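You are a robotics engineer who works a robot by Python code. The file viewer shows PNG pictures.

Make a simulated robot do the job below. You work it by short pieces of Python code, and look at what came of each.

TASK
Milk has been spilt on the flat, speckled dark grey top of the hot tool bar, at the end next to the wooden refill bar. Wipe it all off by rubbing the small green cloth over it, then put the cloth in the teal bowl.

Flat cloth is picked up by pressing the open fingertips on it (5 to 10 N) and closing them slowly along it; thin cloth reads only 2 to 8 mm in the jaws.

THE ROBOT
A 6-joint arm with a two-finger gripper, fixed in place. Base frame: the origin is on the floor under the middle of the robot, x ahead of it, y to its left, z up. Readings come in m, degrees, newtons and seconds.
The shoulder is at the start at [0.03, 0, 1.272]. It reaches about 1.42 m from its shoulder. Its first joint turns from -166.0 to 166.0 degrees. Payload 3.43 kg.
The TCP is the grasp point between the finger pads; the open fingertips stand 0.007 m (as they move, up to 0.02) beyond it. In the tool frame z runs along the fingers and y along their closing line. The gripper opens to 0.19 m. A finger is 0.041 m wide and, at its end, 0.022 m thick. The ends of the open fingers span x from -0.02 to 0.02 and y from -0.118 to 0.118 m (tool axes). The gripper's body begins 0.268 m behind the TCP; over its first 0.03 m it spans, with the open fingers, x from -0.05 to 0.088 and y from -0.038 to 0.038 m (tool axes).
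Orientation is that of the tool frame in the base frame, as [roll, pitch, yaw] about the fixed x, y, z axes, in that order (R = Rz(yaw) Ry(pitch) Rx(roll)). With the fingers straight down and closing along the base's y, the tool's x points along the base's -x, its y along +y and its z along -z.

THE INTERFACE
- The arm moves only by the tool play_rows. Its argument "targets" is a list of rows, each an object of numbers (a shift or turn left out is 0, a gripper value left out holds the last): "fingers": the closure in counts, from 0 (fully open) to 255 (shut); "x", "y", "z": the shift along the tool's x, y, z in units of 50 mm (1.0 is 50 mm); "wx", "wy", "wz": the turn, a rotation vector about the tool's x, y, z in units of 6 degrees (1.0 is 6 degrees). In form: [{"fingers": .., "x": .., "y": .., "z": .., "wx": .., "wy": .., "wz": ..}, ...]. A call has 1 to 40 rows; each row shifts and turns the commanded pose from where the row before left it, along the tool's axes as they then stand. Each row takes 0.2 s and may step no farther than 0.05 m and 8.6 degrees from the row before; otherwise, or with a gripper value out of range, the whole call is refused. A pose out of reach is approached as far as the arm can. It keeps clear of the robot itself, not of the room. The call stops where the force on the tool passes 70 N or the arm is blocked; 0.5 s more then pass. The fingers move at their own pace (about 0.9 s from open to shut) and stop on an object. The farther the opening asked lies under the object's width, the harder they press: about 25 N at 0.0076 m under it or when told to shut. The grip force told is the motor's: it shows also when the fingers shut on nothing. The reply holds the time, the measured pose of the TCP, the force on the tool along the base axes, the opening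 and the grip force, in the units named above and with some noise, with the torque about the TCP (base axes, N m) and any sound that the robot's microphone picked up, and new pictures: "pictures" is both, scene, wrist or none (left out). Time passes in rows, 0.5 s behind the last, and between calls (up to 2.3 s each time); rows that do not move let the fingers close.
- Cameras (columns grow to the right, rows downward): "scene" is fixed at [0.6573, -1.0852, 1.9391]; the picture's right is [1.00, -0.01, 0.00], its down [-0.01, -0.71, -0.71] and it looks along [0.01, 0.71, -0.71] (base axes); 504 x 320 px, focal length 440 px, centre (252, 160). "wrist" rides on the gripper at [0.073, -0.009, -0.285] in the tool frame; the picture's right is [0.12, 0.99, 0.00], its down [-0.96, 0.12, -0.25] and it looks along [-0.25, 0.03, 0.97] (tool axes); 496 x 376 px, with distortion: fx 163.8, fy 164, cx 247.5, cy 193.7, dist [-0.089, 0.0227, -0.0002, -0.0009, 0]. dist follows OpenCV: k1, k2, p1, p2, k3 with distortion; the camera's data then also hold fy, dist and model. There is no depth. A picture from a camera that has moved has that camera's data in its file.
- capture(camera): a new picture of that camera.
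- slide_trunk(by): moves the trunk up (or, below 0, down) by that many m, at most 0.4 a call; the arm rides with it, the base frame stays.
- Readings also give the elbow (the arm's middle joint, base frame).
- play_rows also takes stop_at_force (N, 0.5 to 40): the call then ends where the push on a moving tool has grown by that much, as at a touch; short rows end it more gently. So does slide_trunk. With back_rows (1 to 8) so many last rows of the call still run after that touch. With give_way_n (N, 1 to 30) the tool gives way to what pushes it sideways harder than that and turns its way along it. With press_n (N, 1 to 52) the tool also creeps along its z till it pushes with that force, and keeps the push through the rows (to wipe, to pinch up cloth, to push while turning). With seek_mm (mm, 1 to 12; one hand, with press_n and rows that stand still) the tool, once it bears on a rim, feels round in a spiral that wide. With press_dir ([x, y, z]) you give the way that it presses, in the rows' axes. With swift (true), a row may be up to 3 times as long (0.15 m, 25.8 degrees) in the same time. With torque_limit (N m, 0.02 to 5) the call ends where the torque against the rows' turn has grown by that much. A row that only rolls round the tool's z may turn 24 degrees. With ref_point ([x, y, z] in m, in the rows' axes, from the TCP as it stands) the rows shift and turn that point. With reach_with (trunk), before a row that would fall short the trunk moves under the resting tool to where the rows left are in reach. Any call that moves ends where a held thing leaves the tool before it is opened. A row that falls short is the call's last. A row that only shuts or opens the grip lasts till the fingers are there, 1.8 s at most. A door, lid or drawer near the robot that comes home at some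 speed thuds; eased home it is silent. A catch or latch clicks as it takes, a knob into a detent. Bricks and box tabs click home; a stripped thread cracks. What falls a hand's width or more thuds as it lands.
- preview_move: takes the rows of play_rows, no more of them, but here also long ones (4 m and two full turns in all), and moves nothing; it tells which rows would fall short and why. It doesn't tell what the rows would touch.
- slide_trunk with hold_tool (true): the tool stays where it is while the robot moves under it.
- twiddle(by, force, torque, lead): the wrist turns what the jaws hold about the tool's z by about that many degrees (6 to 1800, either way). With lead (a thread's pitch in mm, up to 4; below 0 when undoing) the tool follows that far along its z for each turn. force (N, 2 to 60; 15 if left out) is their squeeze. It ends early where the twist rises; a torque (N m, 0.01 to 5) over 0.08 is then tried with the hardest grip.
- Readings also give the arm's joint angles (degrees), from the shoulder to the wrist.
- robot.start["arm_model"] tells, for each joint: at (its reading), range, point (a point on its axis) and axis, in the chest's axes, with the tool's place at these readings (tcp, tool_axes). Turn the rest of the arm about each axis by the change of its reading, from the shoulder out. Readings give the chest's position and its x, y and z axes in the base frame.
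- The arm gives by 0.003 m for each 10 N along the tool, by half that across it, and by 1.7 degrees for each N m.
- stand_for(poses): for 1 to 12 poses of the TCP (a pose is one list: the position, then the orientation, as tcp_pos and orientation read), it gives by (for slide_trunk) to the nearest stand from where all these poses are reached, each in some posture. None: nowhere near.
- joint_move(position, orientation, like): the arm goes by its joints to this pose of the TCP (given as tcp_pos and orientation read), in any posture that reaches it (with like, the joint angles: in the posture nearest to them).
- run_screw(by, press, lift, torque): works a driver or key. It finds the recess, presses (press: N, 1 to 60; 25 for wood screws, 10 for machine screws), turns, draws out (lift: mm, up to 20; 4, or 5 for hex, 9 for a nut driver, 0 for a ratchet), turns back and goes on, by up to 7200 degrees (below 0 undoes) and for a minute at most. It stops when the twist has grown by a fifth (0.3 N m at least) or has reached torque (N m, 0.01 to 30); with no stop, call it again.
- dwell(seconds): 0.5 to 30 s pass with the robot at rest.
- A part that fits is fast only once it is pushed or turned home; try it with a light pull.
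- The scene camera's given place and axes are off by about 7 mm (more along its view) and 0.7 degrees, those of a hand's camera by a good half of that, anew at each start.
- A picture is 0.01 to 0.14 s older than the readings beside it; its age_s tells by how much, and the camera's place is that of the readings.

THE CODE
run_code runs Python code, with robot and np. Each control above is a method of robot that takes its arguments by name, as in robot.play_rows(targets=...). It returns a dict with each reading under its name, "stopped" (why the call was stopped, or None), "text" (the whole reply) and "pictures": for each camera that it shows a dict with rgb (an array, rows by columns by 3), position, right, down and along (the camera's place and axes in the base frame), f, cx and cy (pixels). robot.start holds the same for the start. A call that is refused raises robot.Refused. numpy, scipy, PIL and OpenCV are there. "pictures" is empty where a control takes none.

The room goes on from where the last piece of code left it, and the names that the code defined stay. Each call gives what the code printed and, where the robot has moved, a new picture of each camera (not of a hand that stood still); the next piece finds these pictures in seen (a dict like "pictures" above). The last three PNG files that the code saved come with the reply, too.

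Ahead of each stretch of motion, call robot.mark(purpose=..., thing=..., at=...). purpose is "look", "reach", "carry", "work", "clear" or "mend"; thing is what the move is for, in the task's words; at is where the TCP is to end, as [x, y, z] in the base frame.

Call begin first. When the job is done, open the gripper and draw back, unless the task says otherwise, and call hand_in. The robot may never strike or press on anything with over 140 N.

Request:
begin()

```text
The code runs in /workdir/runs/start0.
clock: 0.0
tcp_pos: [0.4658, -0.5174, 1.2357]
orientation: [-179.9, 0.0, 180.0]
force: [0.3, -0.2, -0.8]
moment: [-0.01, -0.04, 0.0]
gripper_width: 0.1899
grasp_force: 0.1
joint angles: [49.9, 22.9, 0.0, 90.4, 0.0, 66.7, -49.9]
elbow: [0.199, -0.2002, 1.7818]
trunk travel left (down, up): [-0.249, 0.191]
chest position: [0.0007, 0.0003, 1.2704]
chest axes: [[1.0, -0.0001, -0.0005], [0.0001, 1.0, 0.0001], [0.0005, -0.0001, 1.0]]
at 0 s; pictures: scene, wrist
```

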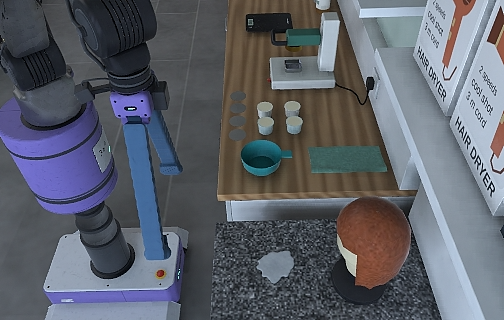

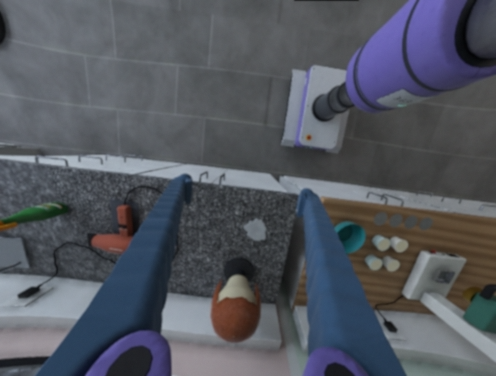

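```python
from PIL import Image
import cv2
s=robot.start
print(s.keys())
print(s['text'])
print(s['arm_model'])
for k,p in s['pictures'].items():
    print(k,{a:b for a,b in p.items() if a!='rgb'})
    im=Image.fromarray(p['rgb']); im.resize((im.width*3,im.height*3),Image.LANCZOS).save(f'{k}0.png')
```

```text
dict_keys(['stopped', 'text', 'clock', 'tcp_pos', 'orientation', 'force', 'moment', 'gripper_width', 'grasp_force', 'joint angles', 'elbow', 'trunk travel left (down, up)', 'chest position', 'chest axes', 'pictures', 'arm_model'])
clock: 0.0
tcp_pos: [0.4658, -0.5174, 1.2357]
orientation: [-179.9, 0.0, 180.0]
force: [0.3, -0.2, -0.8]
moment: [-0.01, -0.04, 0.0]
gripper_width: 0.1899
grasp_force: 0.1
joint angles: [49.9, 22.9, 0.0, 90.4, 0.0, 66.7, -49.9]
elbow: [0.199, -0.2002, 1.7818]
trunk travel left (down, up): [-0.249, 0.191]
chest position: [0.0007, 0.0003, 1.2704]
chest axes: [[1.0, -0.0001, -0.0005], [0.0001, 1.0, 0.0001], [0.0005, -0.0001, 1.0]]
{'at': [49.9, 22.89, 0.0, 90.39, 0.0, 66.72, -49.9], 'range': [[-164.0, 164.0], [-84.0, 118.0], [0.0, 0.0], [2.0, 147.0], [-164.0, 164.0], [-115.0, 115.0], [-172.0, 172.0]], 'point': [[0.0294, 0.0001, -0.1765], [0.0293, 0.0001, 0.0015], [0.0721, -0.0508, 0.1591], [0.1985, -0.2012, 0.5092], [0.2914, -0.3115, 0.4963], [0.4645, -0.5169, 0.3808], [0.4645, -0.517, 0.3108]], 'axis': [[0.0005, -0.0001, -1.0], [0.7649, 0.6441, 0.0004], [0.0, 0.0, 0.0], [0.7649, 0.6441, 0.0004], [0.5919, -0.7027, -0.3948], [0.7649, 0.6441, 0.0003], [0.0006, -0.0002, -1.0]], 'slides': [False, False, False, False, False, False, False], 'tcp': [0.4647, -0.517, -0.0342], 'tool_axes': [[-1.0, 0.0, -0.0006], [0.0, 1.0, -0.0002], [0.0006, -0.0002, -1.0]]}
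scene {'position': array([ 0.6573, -1.0852,  1.9391]), 'right': array([ 0.9999, -0.015 ,  0.    ]), 'down': array([-0.0106, -0.7069, -0.7072]), 'along': array([ 0.0106,  0.7071, -0.707 ]), 'f': 439.6, 'cx': 252.0, 'cy': 160.0, 'age_s': 0.053}
wrist {'position': array([ 0.3928, -0.5265,  1.518 ]), 'right': array([-1.193e-01,  9.929e-01,  5.000e-04]), 'down': array([0.9619, 0.1155, 0.2476]), 'along': array([ 0.2457,  0.03  , -0.9689]), 'f': 163.8, 'cx': 247.5, 'cy': 193.7, 'fy': 164.0, 'dist': array([-0.089 ,  0.0227, -0.0002, -0.0009,  0.    ]), 'model': 'radial', 'age_s': 0.051}
at 0 s; pictures: scene0.png, wrist0.png
```

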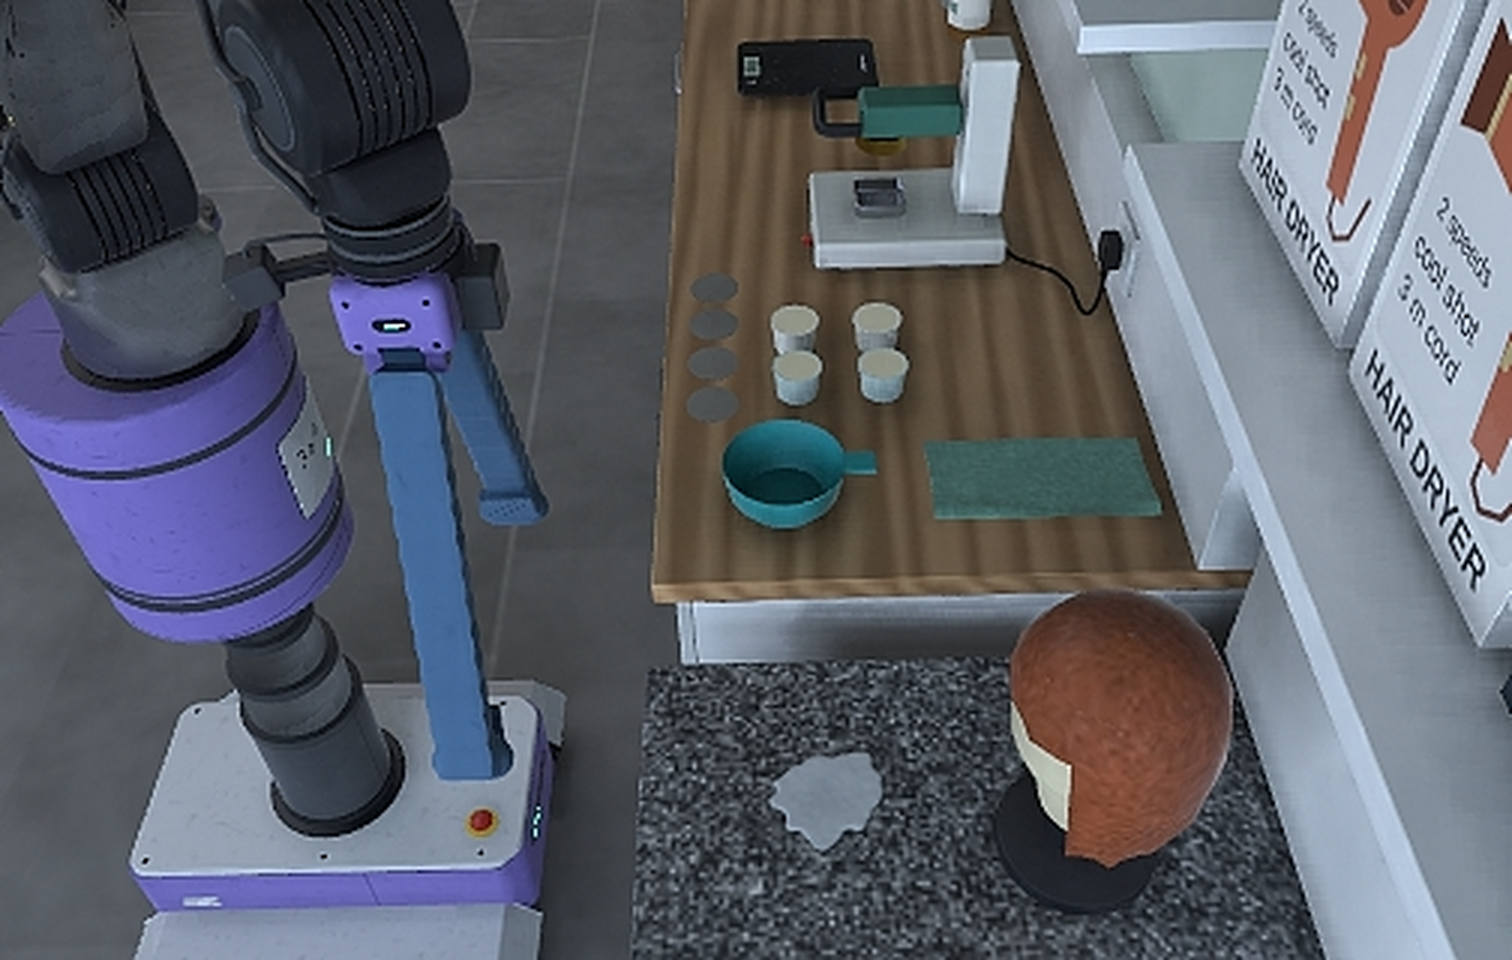

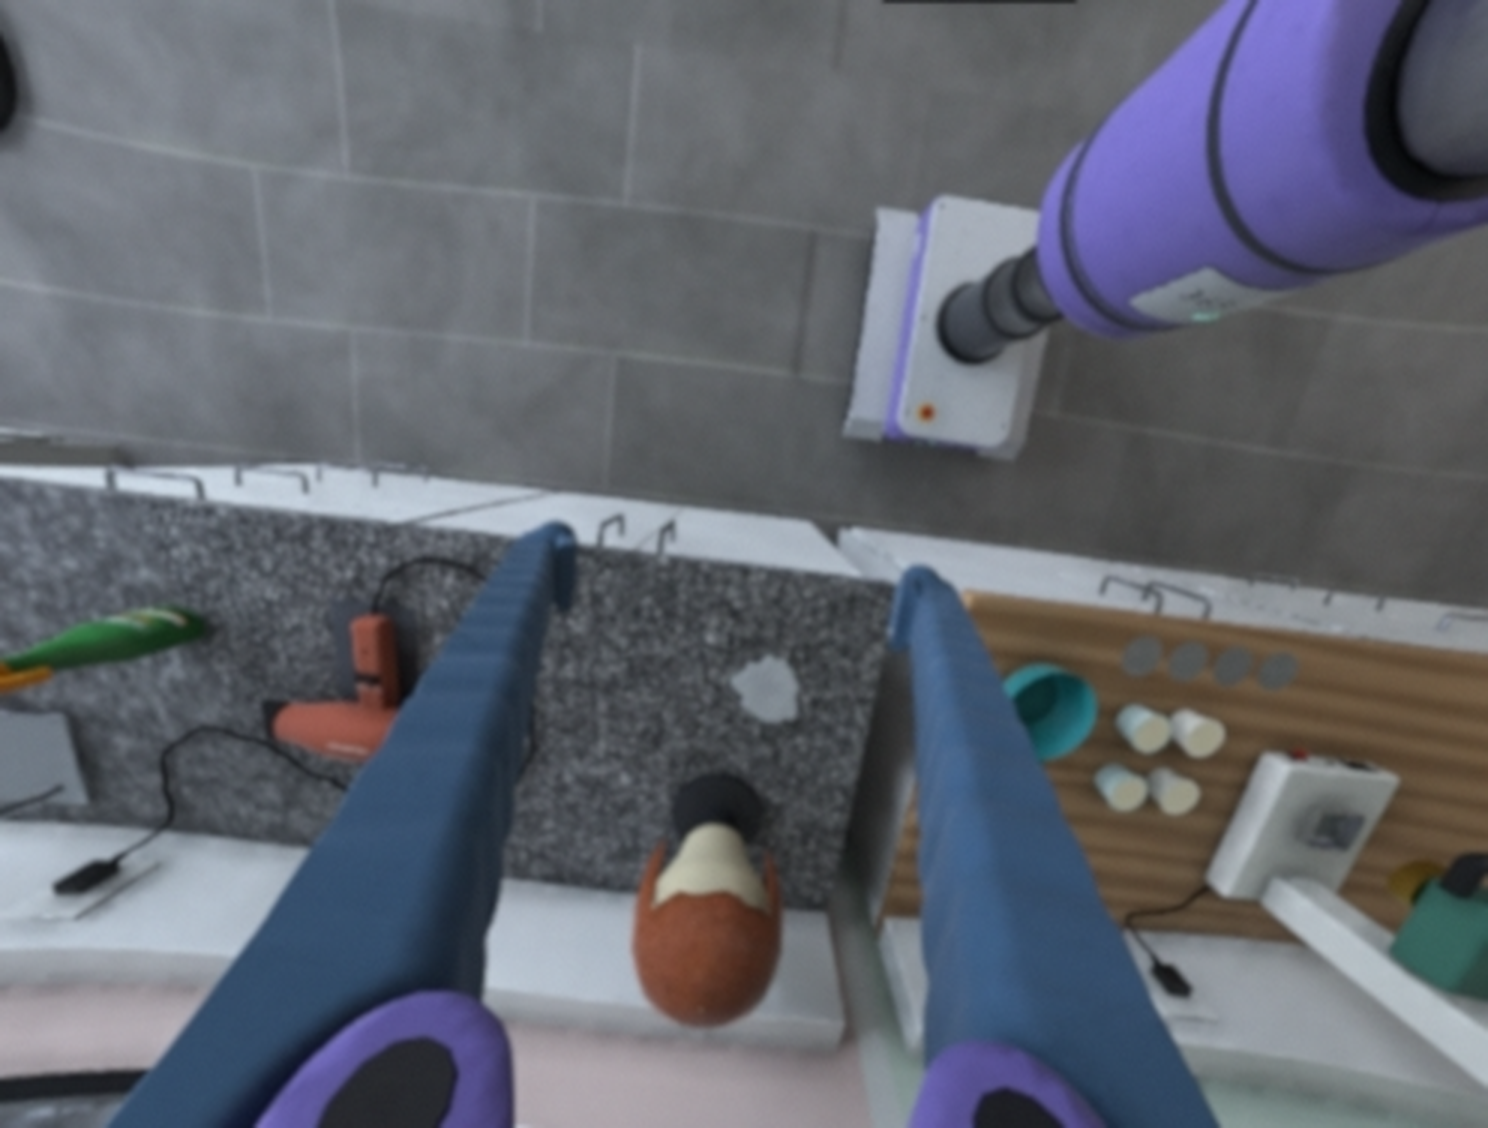

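```python
from scipy.spatial.transform import Rotation as Rot
def ray(p,u,v):
    if 'dist' in p:
        K=np.array([[p['f'],0,p['cx']],[0,p['fy'],p['cy']],[0,0,1]])
        x,y=cv2.undistortPointsIter(np.array([[[u,v]]],float),K,np.array(p['dist']),None,None,(3,100,1e-9))[0,0]
    else:
        x=(u-p['cx'])/p['f'];y=(v-p['cy'])/p['f']
    d=x*np.array(p['right'])+y*np.array(p['down'])+np.array(p['along'])
    return np.array(p['position']),d/np.linalg.norm(d)
def proj(p,X):
    d=np.array(X)-p['position']
    c=np.array([d@p['right'],d@p['down'],d@p['along']])
    if 'dist' in p:
        K=np.array([[p['f'],0,p['cx']],[0,p['fy'],p['cy']],[0,0,1]])
        return cv2.projectPoints(c[None],np.zeros(3),np.zeros(3),K,np.array(p['dist']))[0].ravel()
    return np.array([p['cx']+p['f']*c[0]/c[2],p['cy']+p['f']*c[1]/c[2]])
def onz(p,u,v,z):
    o,d=ray(p,u,v); return o+d*(z-o[2])/d[2]
def tri(*rs):
    A=np.zeros((3,3));b=np.zeros(3)
    for o,d in rs:
        M=np.eye(3)-np.outer(d,d);A+=M;b+=M@o
    X=np.linalg.solve(A,b)
    return X,[float(np.linalg.norm(np.cross(X-o,d))) for o,d in rs]
def avg(cam,n=6):
    ps=[robot.capture(camera=cam)['pictures'][cam] for i in range(n)]
    p=dict(ps[-1]); p['rgb']=np.mean([q['rgb'].astype(float) for q in ps],0).round().astype(np.uint8); return p
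def crop(p,box,k,name):
    im=Image.fromarray(p['rgb']).crop(box); im.resize((im.width*k,im.height*k),Image.BICUBIC).save(name)
S0=s['pictures']['scene'];W0=s['pictures']['wrist']
np.set_printoptions(precision=4,suppress=True)
pairs={'milk':((828,798),(768,689)),'milk tip':((824,851),(732,682)),'lid1':((712,404),(1141,656)),'lid4':((714,288),(1277,670)),'cup a':((797,364),(1151,732)),'cup b':((883,362),(1127,793)),'cup c':((795,319),(1204,737)),'cup d':((877,317),(1181,797)),'woodcorner':((653,585),(968,592)),'estop':((481,820),(927,411)),'bowlrim':((784,462),(1049,712)),'headtop':((1122,700),(705,955))}
for k,(a,b) in pairs.items():
    X,e=tri(ray(S0,(a[0]+.5)/3-.5,(a[1]+.5)/3-.5),ray(W0,(b[0]+.5)/3-.5,(b[1]+.5)/3-.5))
    print(k,X,np.round(e,4))
crop(S0,(200,80,440,230),6,'a.png')
crop(S0,(200,180,440,320),6,'b.png')
crop(W0,(190,170,400,360),6,'c.png')
```

```text
milk [ 0.7228 -0.4437  0.8715] [0.0136 0.0136]
milk tip [ 0.7163 -0.4977  0.8738] [0.0129 0.0129]
lid1 [0.617  0.1521 0.8288] [0.0081 0.0081]
lid4 [0.619  0.4284 0.8083] [0.0036 0.0036]
cup a [0.7243 0.1688 0.8779] [0.0087 0.0087]
cup b [0.8293 0.1549 0.8909] [0.009 0.009]
cup c [0.7264 0.2697 0.8719] [0.0066 0.0066]
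cup d [0.8313 0.2565 0.885 ] [0.006 0.006]
woodcorner [ 0.5493 -0.1725  0.8542] [0.0157 0.0157]
estop [ 0.2379 -0.0552  0.1923] [0.0252 0.0252]
bowlrim [ 0.6997 -0.0261  0.8954] [0.011 0.011]
headtop [ 0.9415 -0.5011  1.1084] [0.0054 0.0054]
at 0 s; pictures: a.png, b.png, c.png
```

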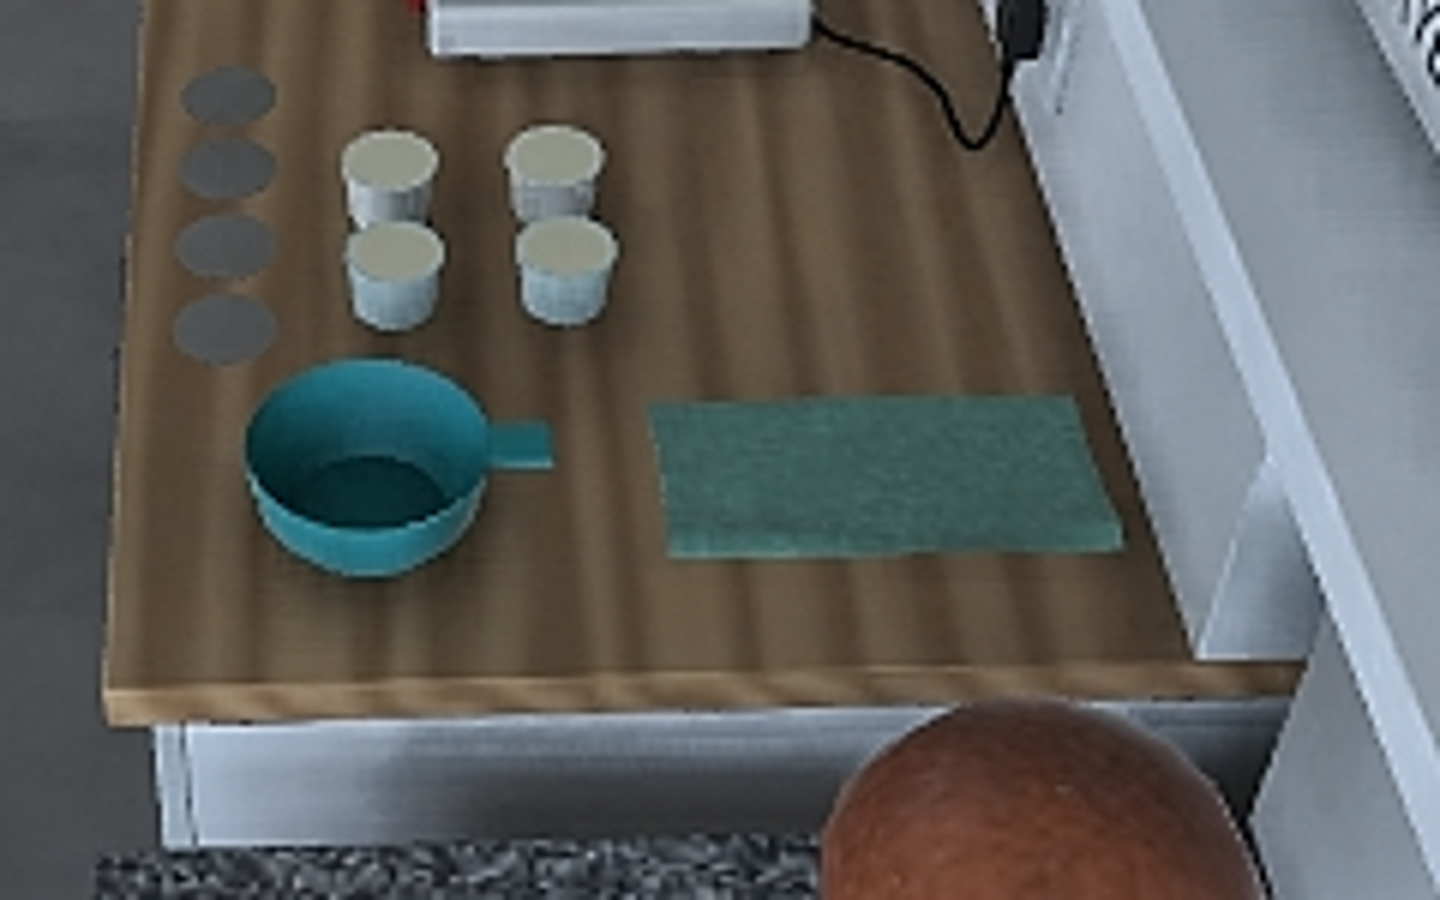

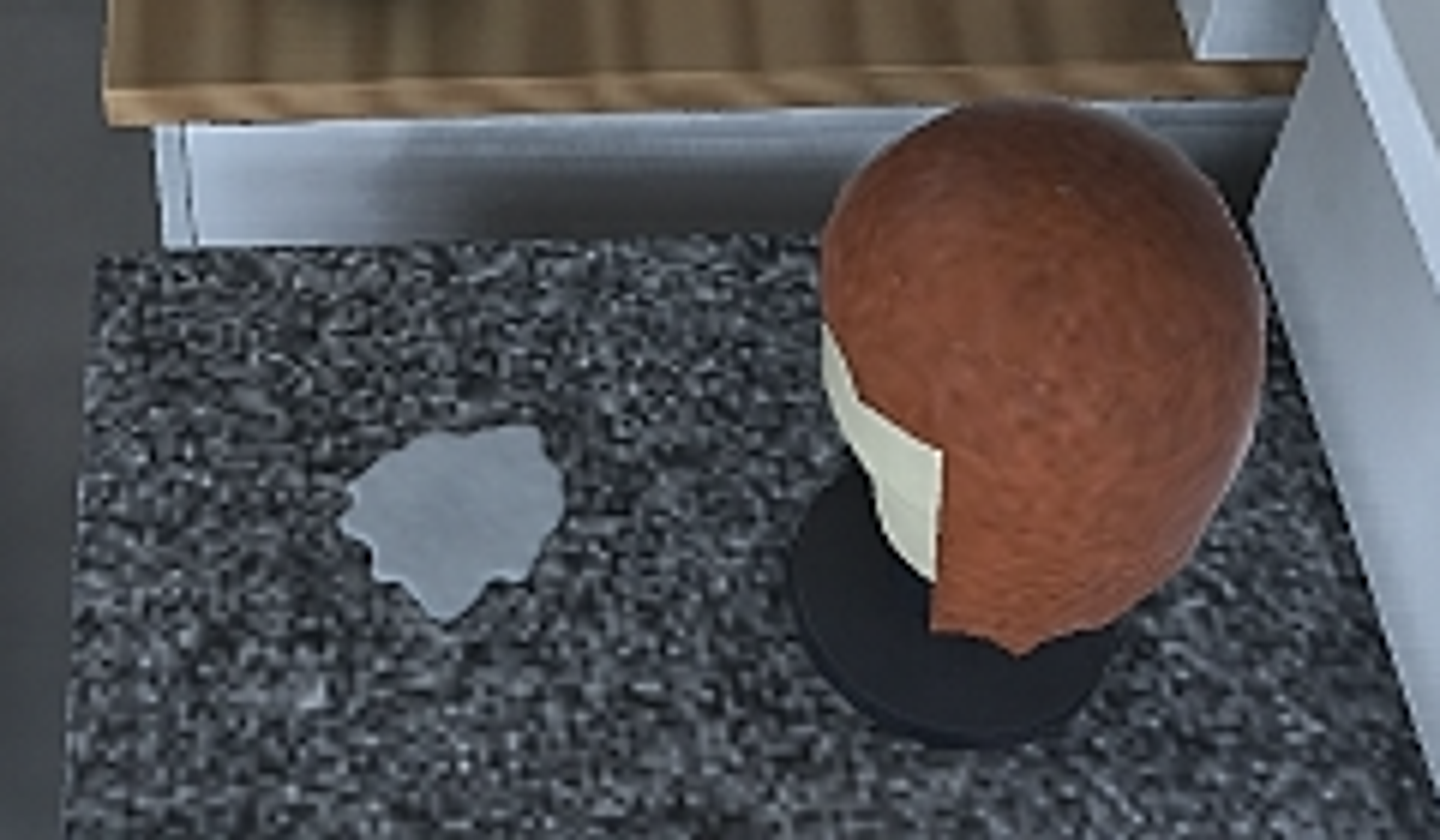

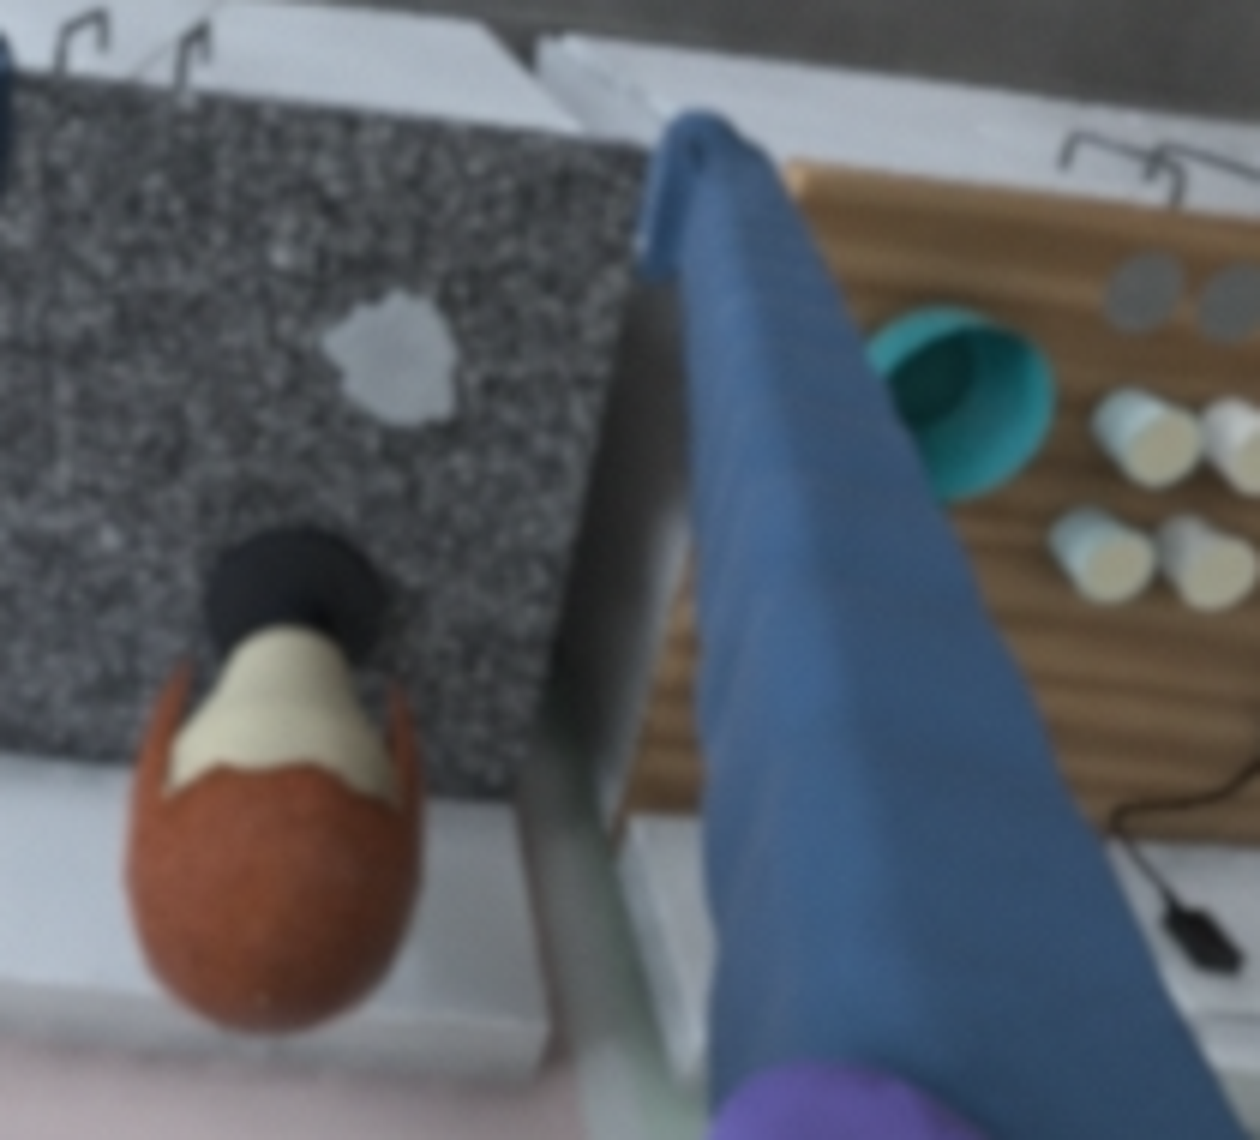

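```python
S0=avg('scene',8);W0=avg('wrist',8)
print(W0['position'],W0['along'])
def c2(box,k,u,v): return box[0]+(u+.5)/k-.5, box[1]+(v+.5)/k-.5
for z in (0.83,0.85,0.87):
    print(z)
    for n,(u,v) in dict(c1=(650,405),c2=(1073,396),c3=(1123,549),c4=(669,557),ledge=(1198,657),ledge2=(1010,92),wc=(105,690),wc2=(1300,662),gc=(97,858),gc2=(810,835)).items():
        print(n,onz(S0,*c2((200,80),6,u,v),z))
crop(S0,(120,140,220,280),8,'a.png')
crop(S0,(290,130,410,190),12,'b.png')
crop(S0,(330,0,504,220),5,'c.png')
```

```text
[ 0.3928 -0.5265  1.518 ] [ 0.2457  0.03   -0.9689]
0.83
c1 [0.8805 0.0881 0.83  ]
c2 [1.1414 0.0923 0.83  ]
c3 [ 1.1421 -0.0375  0.83  ]
c4 [ 0.878 -0.04   0.83 ]
ledge [ 1.1647 -0.121   0.83  ]
ledge2 [1.1652 0.4023 0.83  ]
wc [ 0.556 -0.136  0.83 ]
wc2 [ 1.2205 -0.1255  0.83  ]
gc [ 0.5566 -0.2507  0.83  ]
gc2 [ 0.9299 -0.2414  0.83  ]
0.85
c1 [0.8765 0.067  0.85  ]
c2 [1.1327 0.0711 0.85  ]
c3 [ 1.1334 -0.0564  0.85  ]
c4 [ 0.8741 -0.0588  0.85  ]
ledge [ 1.1555 -0.1384  0.85  ]
ledge2 [1.1561 0.3755 0.85  ]
wc [ 0.5578 -0.1531  0.85  ]
wc2 [ 1.2104 -0.1428  0.85  ]
gc [ 0.5584 -0.2658  0.85  ]
gc2 [ 0.925  -0.2566  0.85  ]
0.87
c1 [0.8724 0.0458 0.87  ]
c2 [1.124  0.0498 0.87  ]
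c3 [ 1.1246 -0.0753  0.87  ]
c4 [ 0.8701 -0.0777  0.87  ]
ledge [ 1.1464 -0.1558  0.87  ]
ledge2 [1.1469 0.3487 0.87  ]
wc [ 0.5597 -0.1702  0.87  ]
wc2 [ 1.2002 -0.1601  0.87  ]
gc [ 0.5602 -0.2808  0.87  ]
gc2 [ 0.9201 -0.2718  0.87  ]
at 0 s; pictures: a.png, b.png, c.png
```

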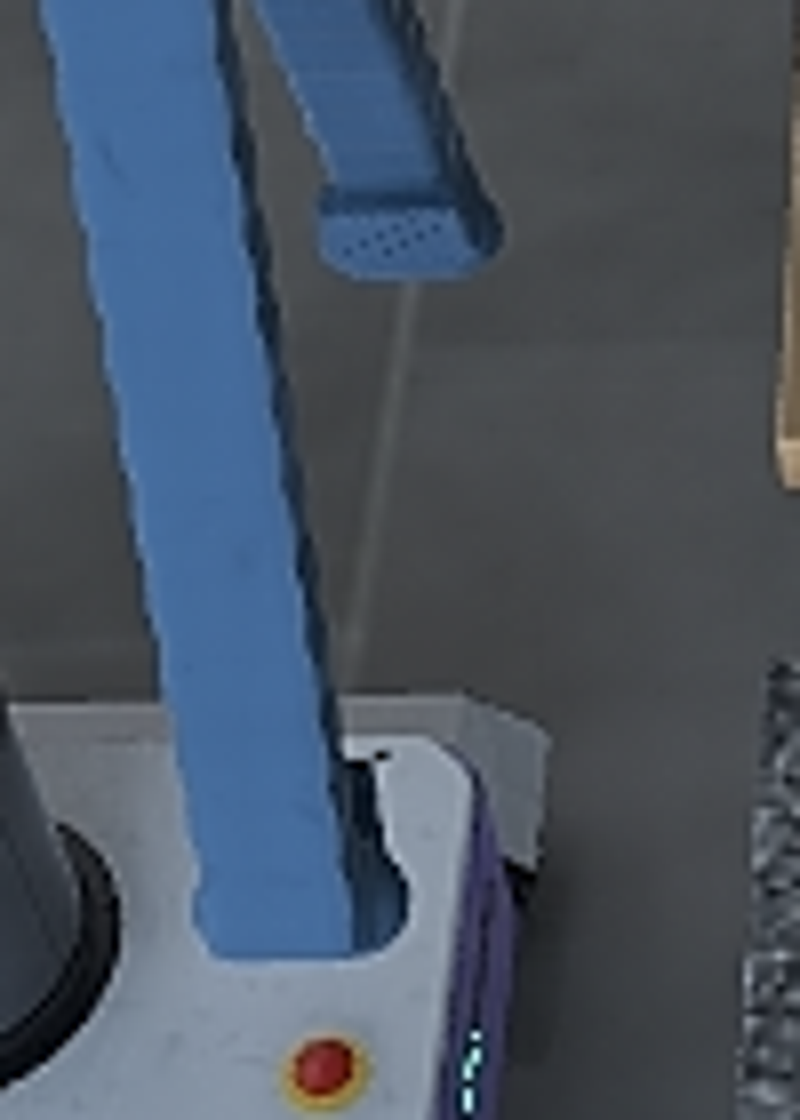

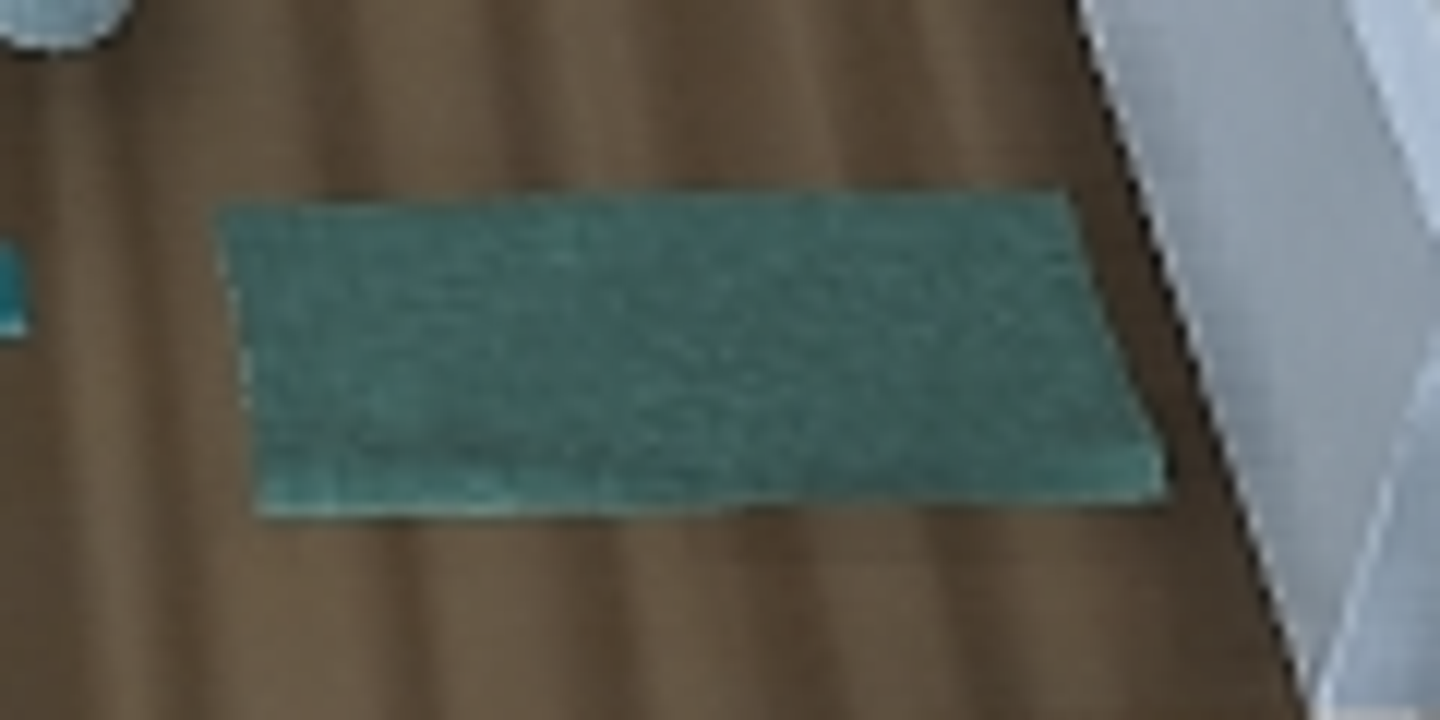

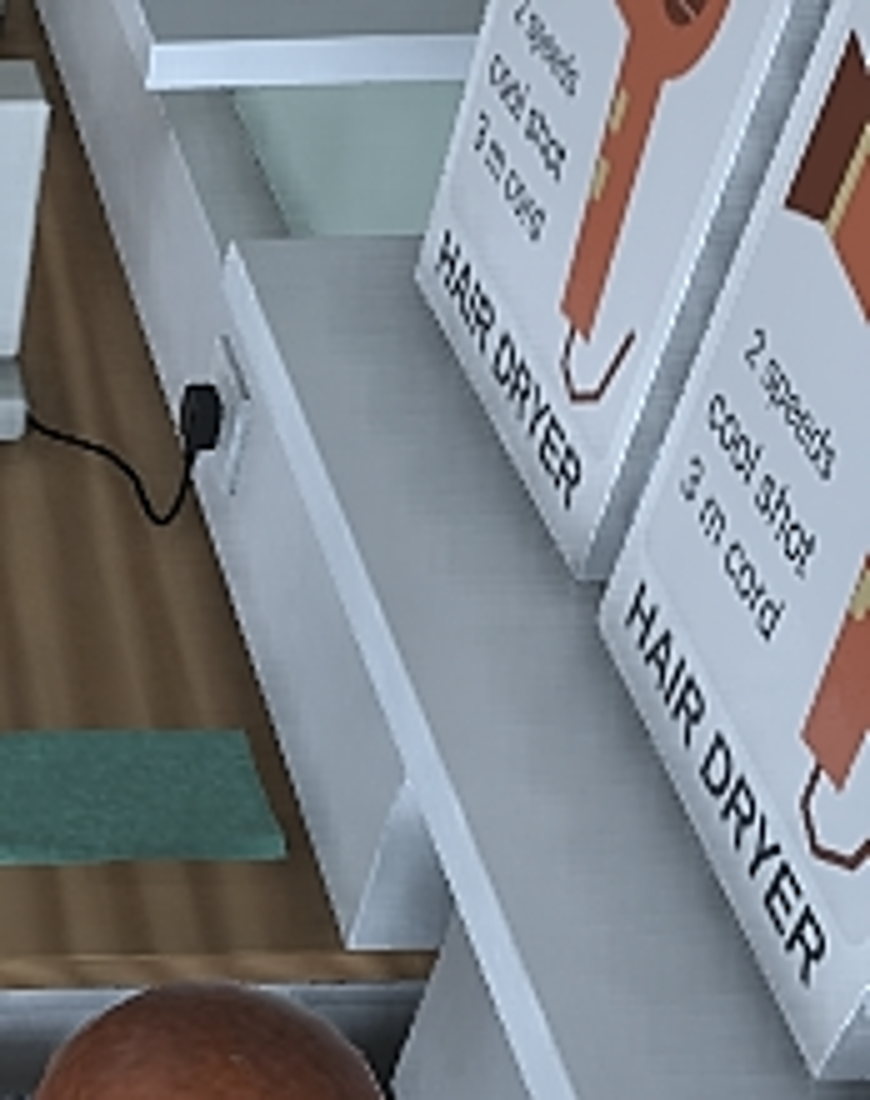

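```python
from scipy.spatial.transform import Slerp
from scipy.interpolate import PchipInterpolator
last=s
def RM(o): return Rot.from_euler('xyz',o,degrees=True)
def cnt(w): return float(np.clip(round(255*(1-w/0.19)),0,255))
def rows_from(p0,R0,P,Rs,F=None):
    rows=[];p=np.array(p0,float);R=R0
    for i,(q,Q) in enumerate(zip(P,Rs)):
        d=R.inv().apply(np.array(q)-p)/0.05; w=np.degrees((R.inv()*Q).as_rotvec())/6
        r=dict(x=float(d[0]),y=float(d[1]),z=float(d[2]),wx=float(w[0]),wy=float(w[1]),wz=float(w[2]))
        if F is not None and F[i] is not None: r['fingers']=float(F[i])
        rows.append(r);p=np.array(q);R=Q
    return rows
def prof(n,a=3):
    v=np.array([min(1,(i+.7)/a,(n-i-.3)/a) for i in range(n)]); return np.cumsum(v)/v.sum()
def path(way,ori=None,step=0.04,f=None,p0=None,o0=None,a=3):
    p0=np.array(last['tcp_pos'] if p0 is None else p0,float);R0=RM(last['orientation'] if o0 is None else o0)
    R1=R0 if ori is None else RM(ori)
    W=np.vstack([p0]+[np.array(w,float) for w in way]); t=np.r_[0,np.cumsum(np.linalg.norm(np.diff(W,axis=0),axis=1))]
    D=PchipInterpolator(t,W)(np.linspace(0,t[-1],400)); L=np.r_[0,np.cumsum(np.linalg.norm(np.diff(D,axis=0),axis=1))]
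    ang=np.degrees((R0.inv()*R1).magnitude())
    n=1
    while True:
        u=prof(n,a);du=np.diff(np.r_[0,u]).max()
        if du*L[-1]<=step and du*ang<=7.5: break
        n+=1
    P=np.c_[[np.interp(u*L[-1],L,D[:,k]) for k in range(3)]].T
    Rs=Slerp([0,1],Rot.concatenate([R0,R1]))(np.clip(u,0,1))
    F=None if f is None else [round(f[0]+(f[1]-f[0])*x) for x in u]
    return rows_from(p0,R0,P,[Rs[i] for i in range(n)],F)
def play(rows,**k):
    global last
    last=robot.play_rows(targets=rows,**k); print(last['text']); return last
OR=[180,0,90]
r1=path([(0.64,-0.2,1.10),(0.80,-0.01,0.995)],OR,0.045,f=(0,cnt(0.13)))
r2=path([(0.9,0,0.925),(1.005,0.005,0.88),(1.006,0.005,0.83)],OR,0.04,p0=(0.8,-0.01,0.995),o0=OR)
print(len(r1),len(r2))
print(robot.preview_move(targets=r1+r2)['text'])
print(robot.stand_for(poses=[[1.01,0,0.84,180,0,90],[0.72,-0.44,0.86,180,0,90],[0.7,-0.02,1.15,180,0,90]])['text'])
```

```text
18 10
every row is in reach
by: None
at 0 s; pictures: scene, wrist
```

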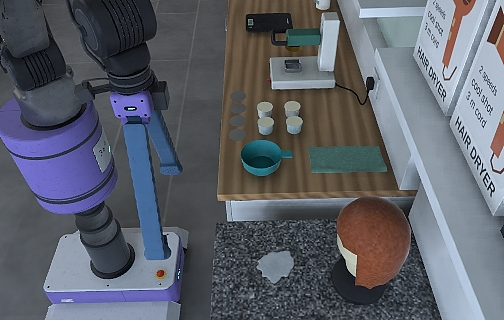

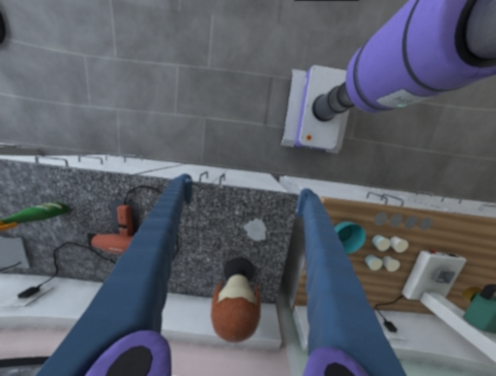

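```python
for p in [[1.01,0,0.84],[1.0,0,0.85],[0.99,0,0.85],[0.98,0,0.85],[0.96,0,0.85],[0.72,-0.44,0.86],[0.78,-0.55,0.86],[0.72,-0.44,1.1],[0.7,-0.02,1.15],[0.7,-0.02,1.25]]:
    print(p,robot.stand_for(poses=[p+[180,0,90]])['text'])
for e in [(1.02,0,0.85),(1.03,0,0.85),(1.01,0,0.9)]:
    print(e,robot.preview_move(targets=r1+path([(0.9,0,0.925),e],OR,0.04,p0=(0.8,-0.01,0.995),o0=OR))['text'])
```

```text
[1.01, 0, 0.84] by: None
[1.0, 0, 0.85] by: None
[0.99, 0, 0.85] by: None
[0.98, 0, 0.85] by: 0.0
[0.96, 0, 0.85] by: 0.0
[0.72, -0.44, 0.86] by: 0.0
[0.78, -0.55, 0.86] by: 0.0
[0.72, -0.44, 1.1] by: 0.1
[0.7, -0.02, 1.15] by: 0.0
[0.7, -0.02, 1.25] by: 0.0
(1.02, 0, 0.85) every row is in reach
(1.03, 0, 0.85) every row is in reach
(1.01, 0, 0.9) every row is in reach
at 0 s; pictures: scene, wrist
```

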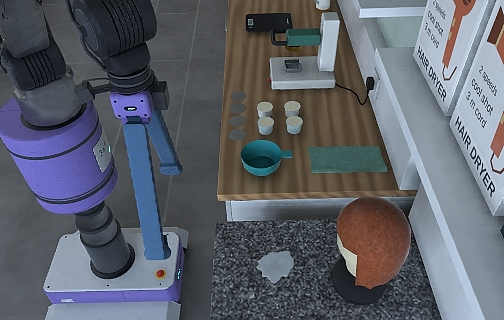

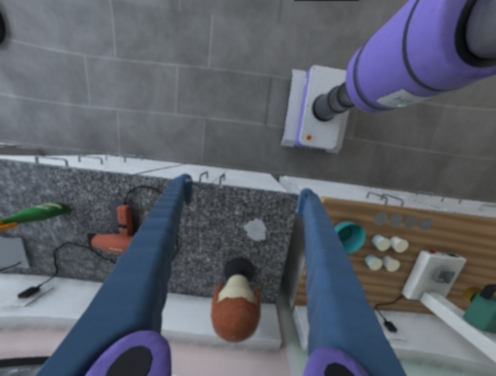

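```python
robot.mark(purpose='reach',thing='small green cloth',at=[0.80,-0.01,0.995])
play(r1)
S1=avg('scene',6);W1=avg('wrist',6)
crop(S1,(0,0,504,320),3,'a.png');crop(W1,(0,0,496,376),3,'b.png')
```

```text
clock: 5.0
tcp_pos: [0.7974, -0.0098, 0.9958]
orientation: [-179.8, 0.0, 90.2]
force: [0.2, -0.1, -0.1]
moment: [0.03, 0.01, 0.04]
gripper_width: 0.1294
grasp_force: 0.1
joint angles: [0.7, 42.2, 0.0, 89.3, 0.1, 48.7, 89.1]
elbow: [0.4447, -0.0049, 1.6646]
joints allow a turn about the tool's z of: [80.0, -260.0]
trunk travel left (down, up): [-0.249, 0.191]
chest position: [0.0012, 0.0003, 1.2704]
chest axes: [[1.0, -0.0001, -0.0009], [0.0001, 1.0, 0.0001], [0.0009, -0.0001, 1.0]]
at 5 s; pictures: scene, wrist, a.png, b.png
```

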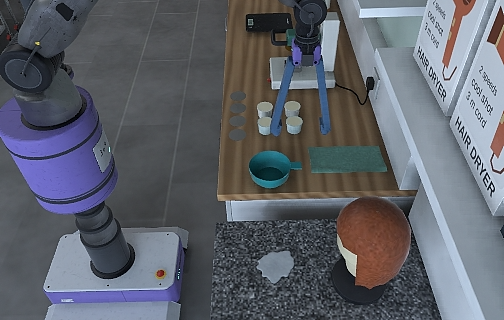

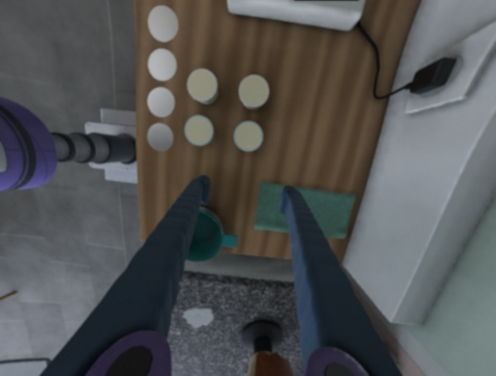

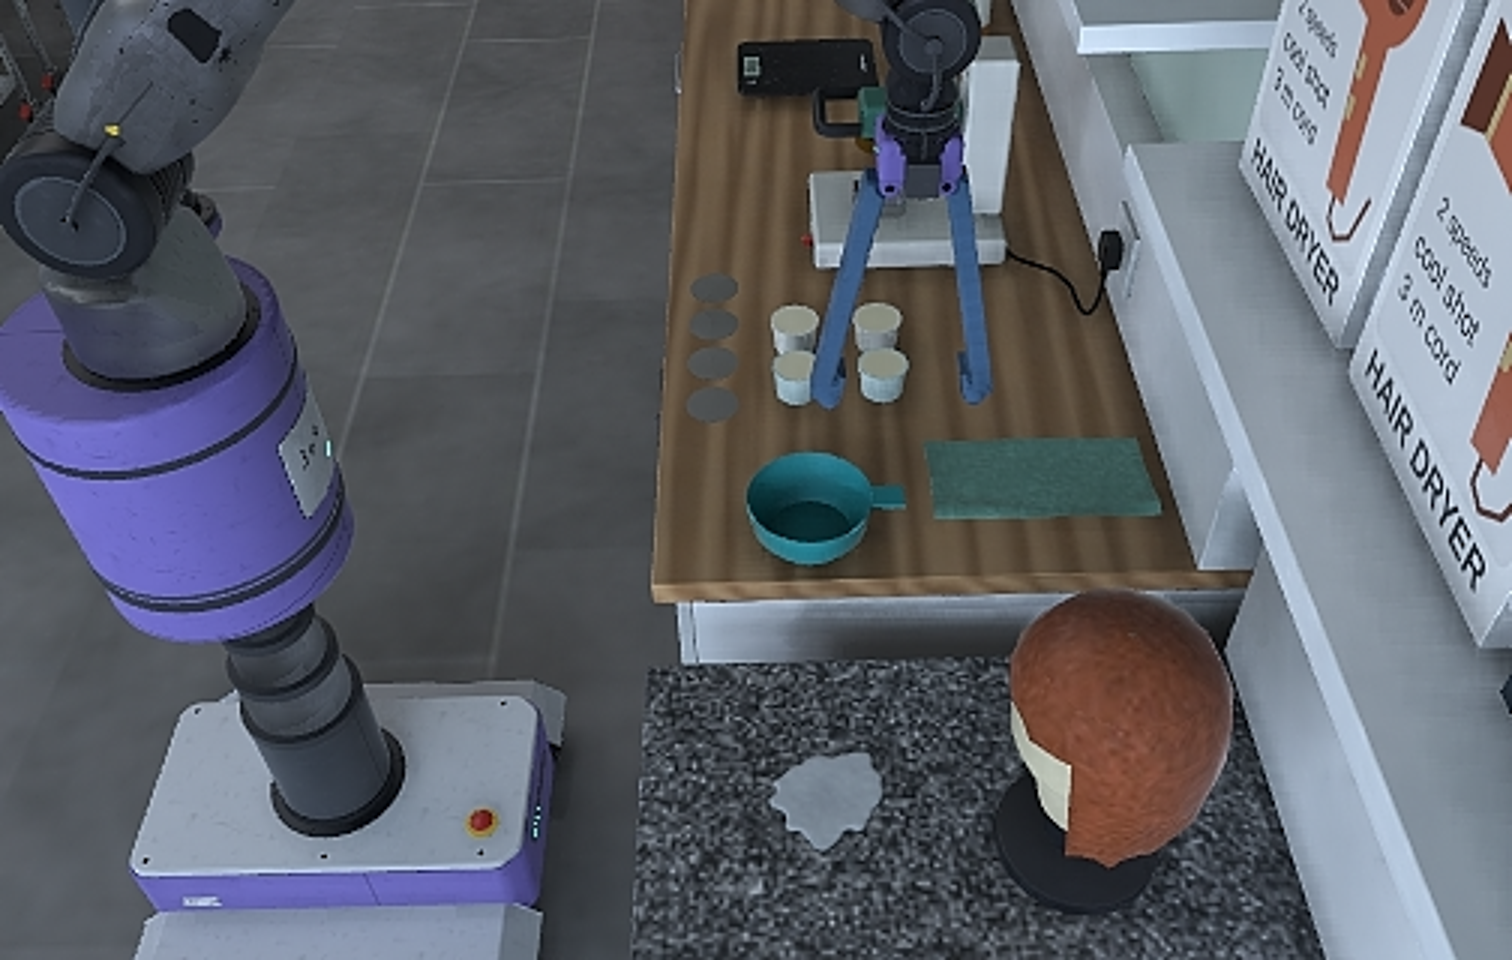

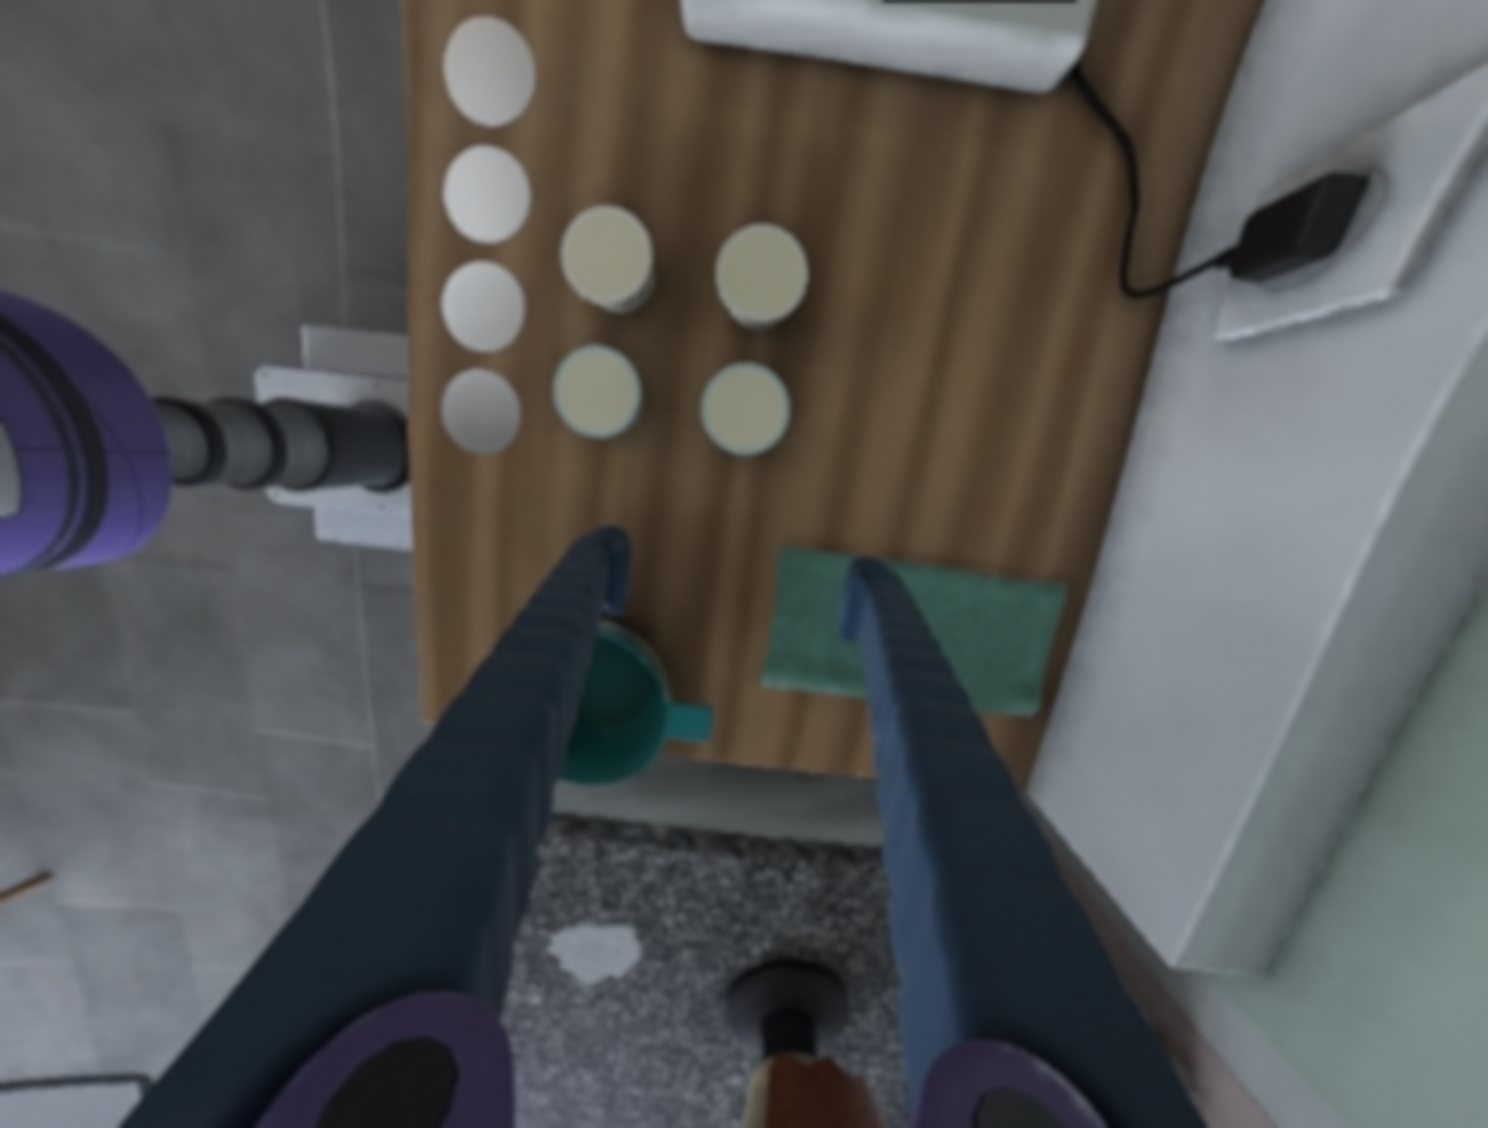

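```python
from scipy.optimize import least_squares
def k3(a): return ((a[0]+.5)/3-.5,(a[1]+.5)/3-.5)
cams={'S':S0,'W0':W0,'W1':W1}
obs={
'milk':{'S':(828,798),'W0':(768,689),'W1':(597,949)},
'milktip':{'S':(824,851),'W0':(732,682),'W1':(586,985)},
'lid1':{'S':(712,404),'W0':(1141,656),'W1':(481,411)},
'lid2':{'S':(713,363),'W0':(1188,661),'W1':(483,306)},
'lid3':{'S':(714,324),'W0':(1233,666),'W1':(486,194)},
'lid4':{'S':(714,288),'W0':(1277,670),'W1':(489,72)},
'cupa':{'S':(797,364),'W0':(1151,732),'W1':(597,391)},
'cupb':{'S':(883,362),'W0':(1127,793),'W1':(746,409)},
'cupc':{'S':(795,319),'W0':(1204,737),'W1':(607,254)},
'cupd':{'S':(877,317),'W0':(1181,797),'W1':(762,272)},
'wc':{'S':(653,585),'W0':(968,592),'W1':(423,720)},
'c1':{'S':(925,442),'W1':(782,546)},
'c2':{'S':(1136,438),'W1':(1066,586)},
'c3':{'S':(1161,513),'W1':(1035,715)},
'c4':{'S':(934,517),'W1':(763,686)},
'ledge':{'S':(1199,568),'W1':(1027,791)},
'handle':{'S':(904,496),'W1':(712,724)},
'estop':{'S':(481,820),'W0':(927,411)},
}
def adj(p,x):
    q=dict(p);A=np.array([p['right'],p['down'],p['along']]).T
    q['position']=np.array(p['position'])+A@x[:3]
    B=A@Rot.from_rotvec(x[3:6]).as_matrix()
    q['right'],q['down'],q['along']=B.T
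    return q
names=list(obs)
X0=np.array([tri(*[ray(cams[c],*k3(uv)) for c,uv in obs[n].items()])[0] for n in names])
# known robot points in the scene camera (x3 px)
known=[((0.7974-0.076,-0.0098-0.017,0.9958-0.012),(828,408),1.5),((0.7974+0.076,-0.0098-0.017,0.9958-0.012),(974,404),1.5),
       ((0.4658,-0.5174-0.114,1.232),(465,779),2.5),((0.4658,-0.5174+0.098,1.232),(510,525),2.5)]
flat=['lid1','lid2','lid3','lid4','wc','ledge']
def res(x):
    cs={c:adj(p,x[:6] if c=='S' else x[6:12]) for c,p in cams.items()}
    X=x[13:].reshape(-1,3);r=[]
    for n,P in zip(names,X):
        for c,uv in obs[n].items(): r+=list((proj(cs[c],P)-k3(uv))/0.5)
        if n in flat: r.append((P[2]-x[12])/0.001)
    for P,uv,sg in known: r+=list((proj(cs['S'],P)-k3(uv))/sg)
    r+=list(x[:3]/0.007)+list(x[3:6]/0.012)+list(x[6:9]/0.004)+list(x[9:12]/0.007)
    return np.array(r)
sol=least_squares(res,np.r_[np.zeros(12),0.85,X0.ravel()]);xs=sol.x
print(sol.cost,xs[:3],np.degrees(xs[3:6]),xs[6:9],np.degrees(xs[9:12]),'zwood',xs[12])
for n,P in zip(names,xs[13:].reshape(-1,3)): print(n,P)
CS=lambda p:adj(p,xs[:6]); CW=lambda p:adj(p,xs[6:12])
for P,uv,sg in known: print(proj(CS(S0),P)-k3(uv))
zh=xs[13:].reshape(-1,3)[names.index('handle')][2]
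print('bowl before',onz(CS(S0),*k3((784,461)),zh),'after',onz(CS(S0),*k3((809,494)),zh))
crop(S0,(225,125,325,205),8,'a.png');crop(S1,(225,125,325,205),8,'b.png');crop(W1,(170,160,380,280),7,'c.png')
```

```text
18.708157689785544 [-0.0015 -0.0054  0.0056] [-0.4563 -1.2123  0.7768] [ 0.0038  0.0034 -0.0008] [-0.0925 -0.1971 -0.338 ] zwood 0.9026340851321272
milk [ 0.7002 -0.4533  0.9007]
milktip [ 0.693  -0.5061  0.9041]
lid1 [0.5892 0.0718 0.9026]
lid2 [0.5888 0.1467 0.9028]
lid3 [0.5885 0.2213 0.9029]
lid4 [0.5879 0.2958 0.9026]
cupa [0.6891 0.0922 0.9415]
cupb [0.7891 0.0923 0.9419]
cupc [0.6891 0.1771 0.9412]
cupd [0.7883 0.1771 0.9429]
wc [ 0.5314 -0.2026  0.9016]
c1 [ 0.8299 -0.0022  0.9037]
c2 [ 1.0678 -0.0041  0.9033]
c3 [ 1.0713 -0.1208  0.9061]
c4 [ 0.8298 -0.1207  0.9069]
ledge [ 1.0913 -0.1993  0.9033]
handle [ 0.7926 -0.134   0.9541]
estop [ 0.2257 -0.0869  0.2506]
[ 0.7574 -0.4892]
[-0.685  -0.3247]
[ 2.2749 -1.1853]
[ 0.9571 -0.2389]
bowl before [ 0.6701 -0.0783  0.9541] after [ 0.6949 -0.1279  0.9541]
at 5 s; pictures: a.png, b.png, c.png
```

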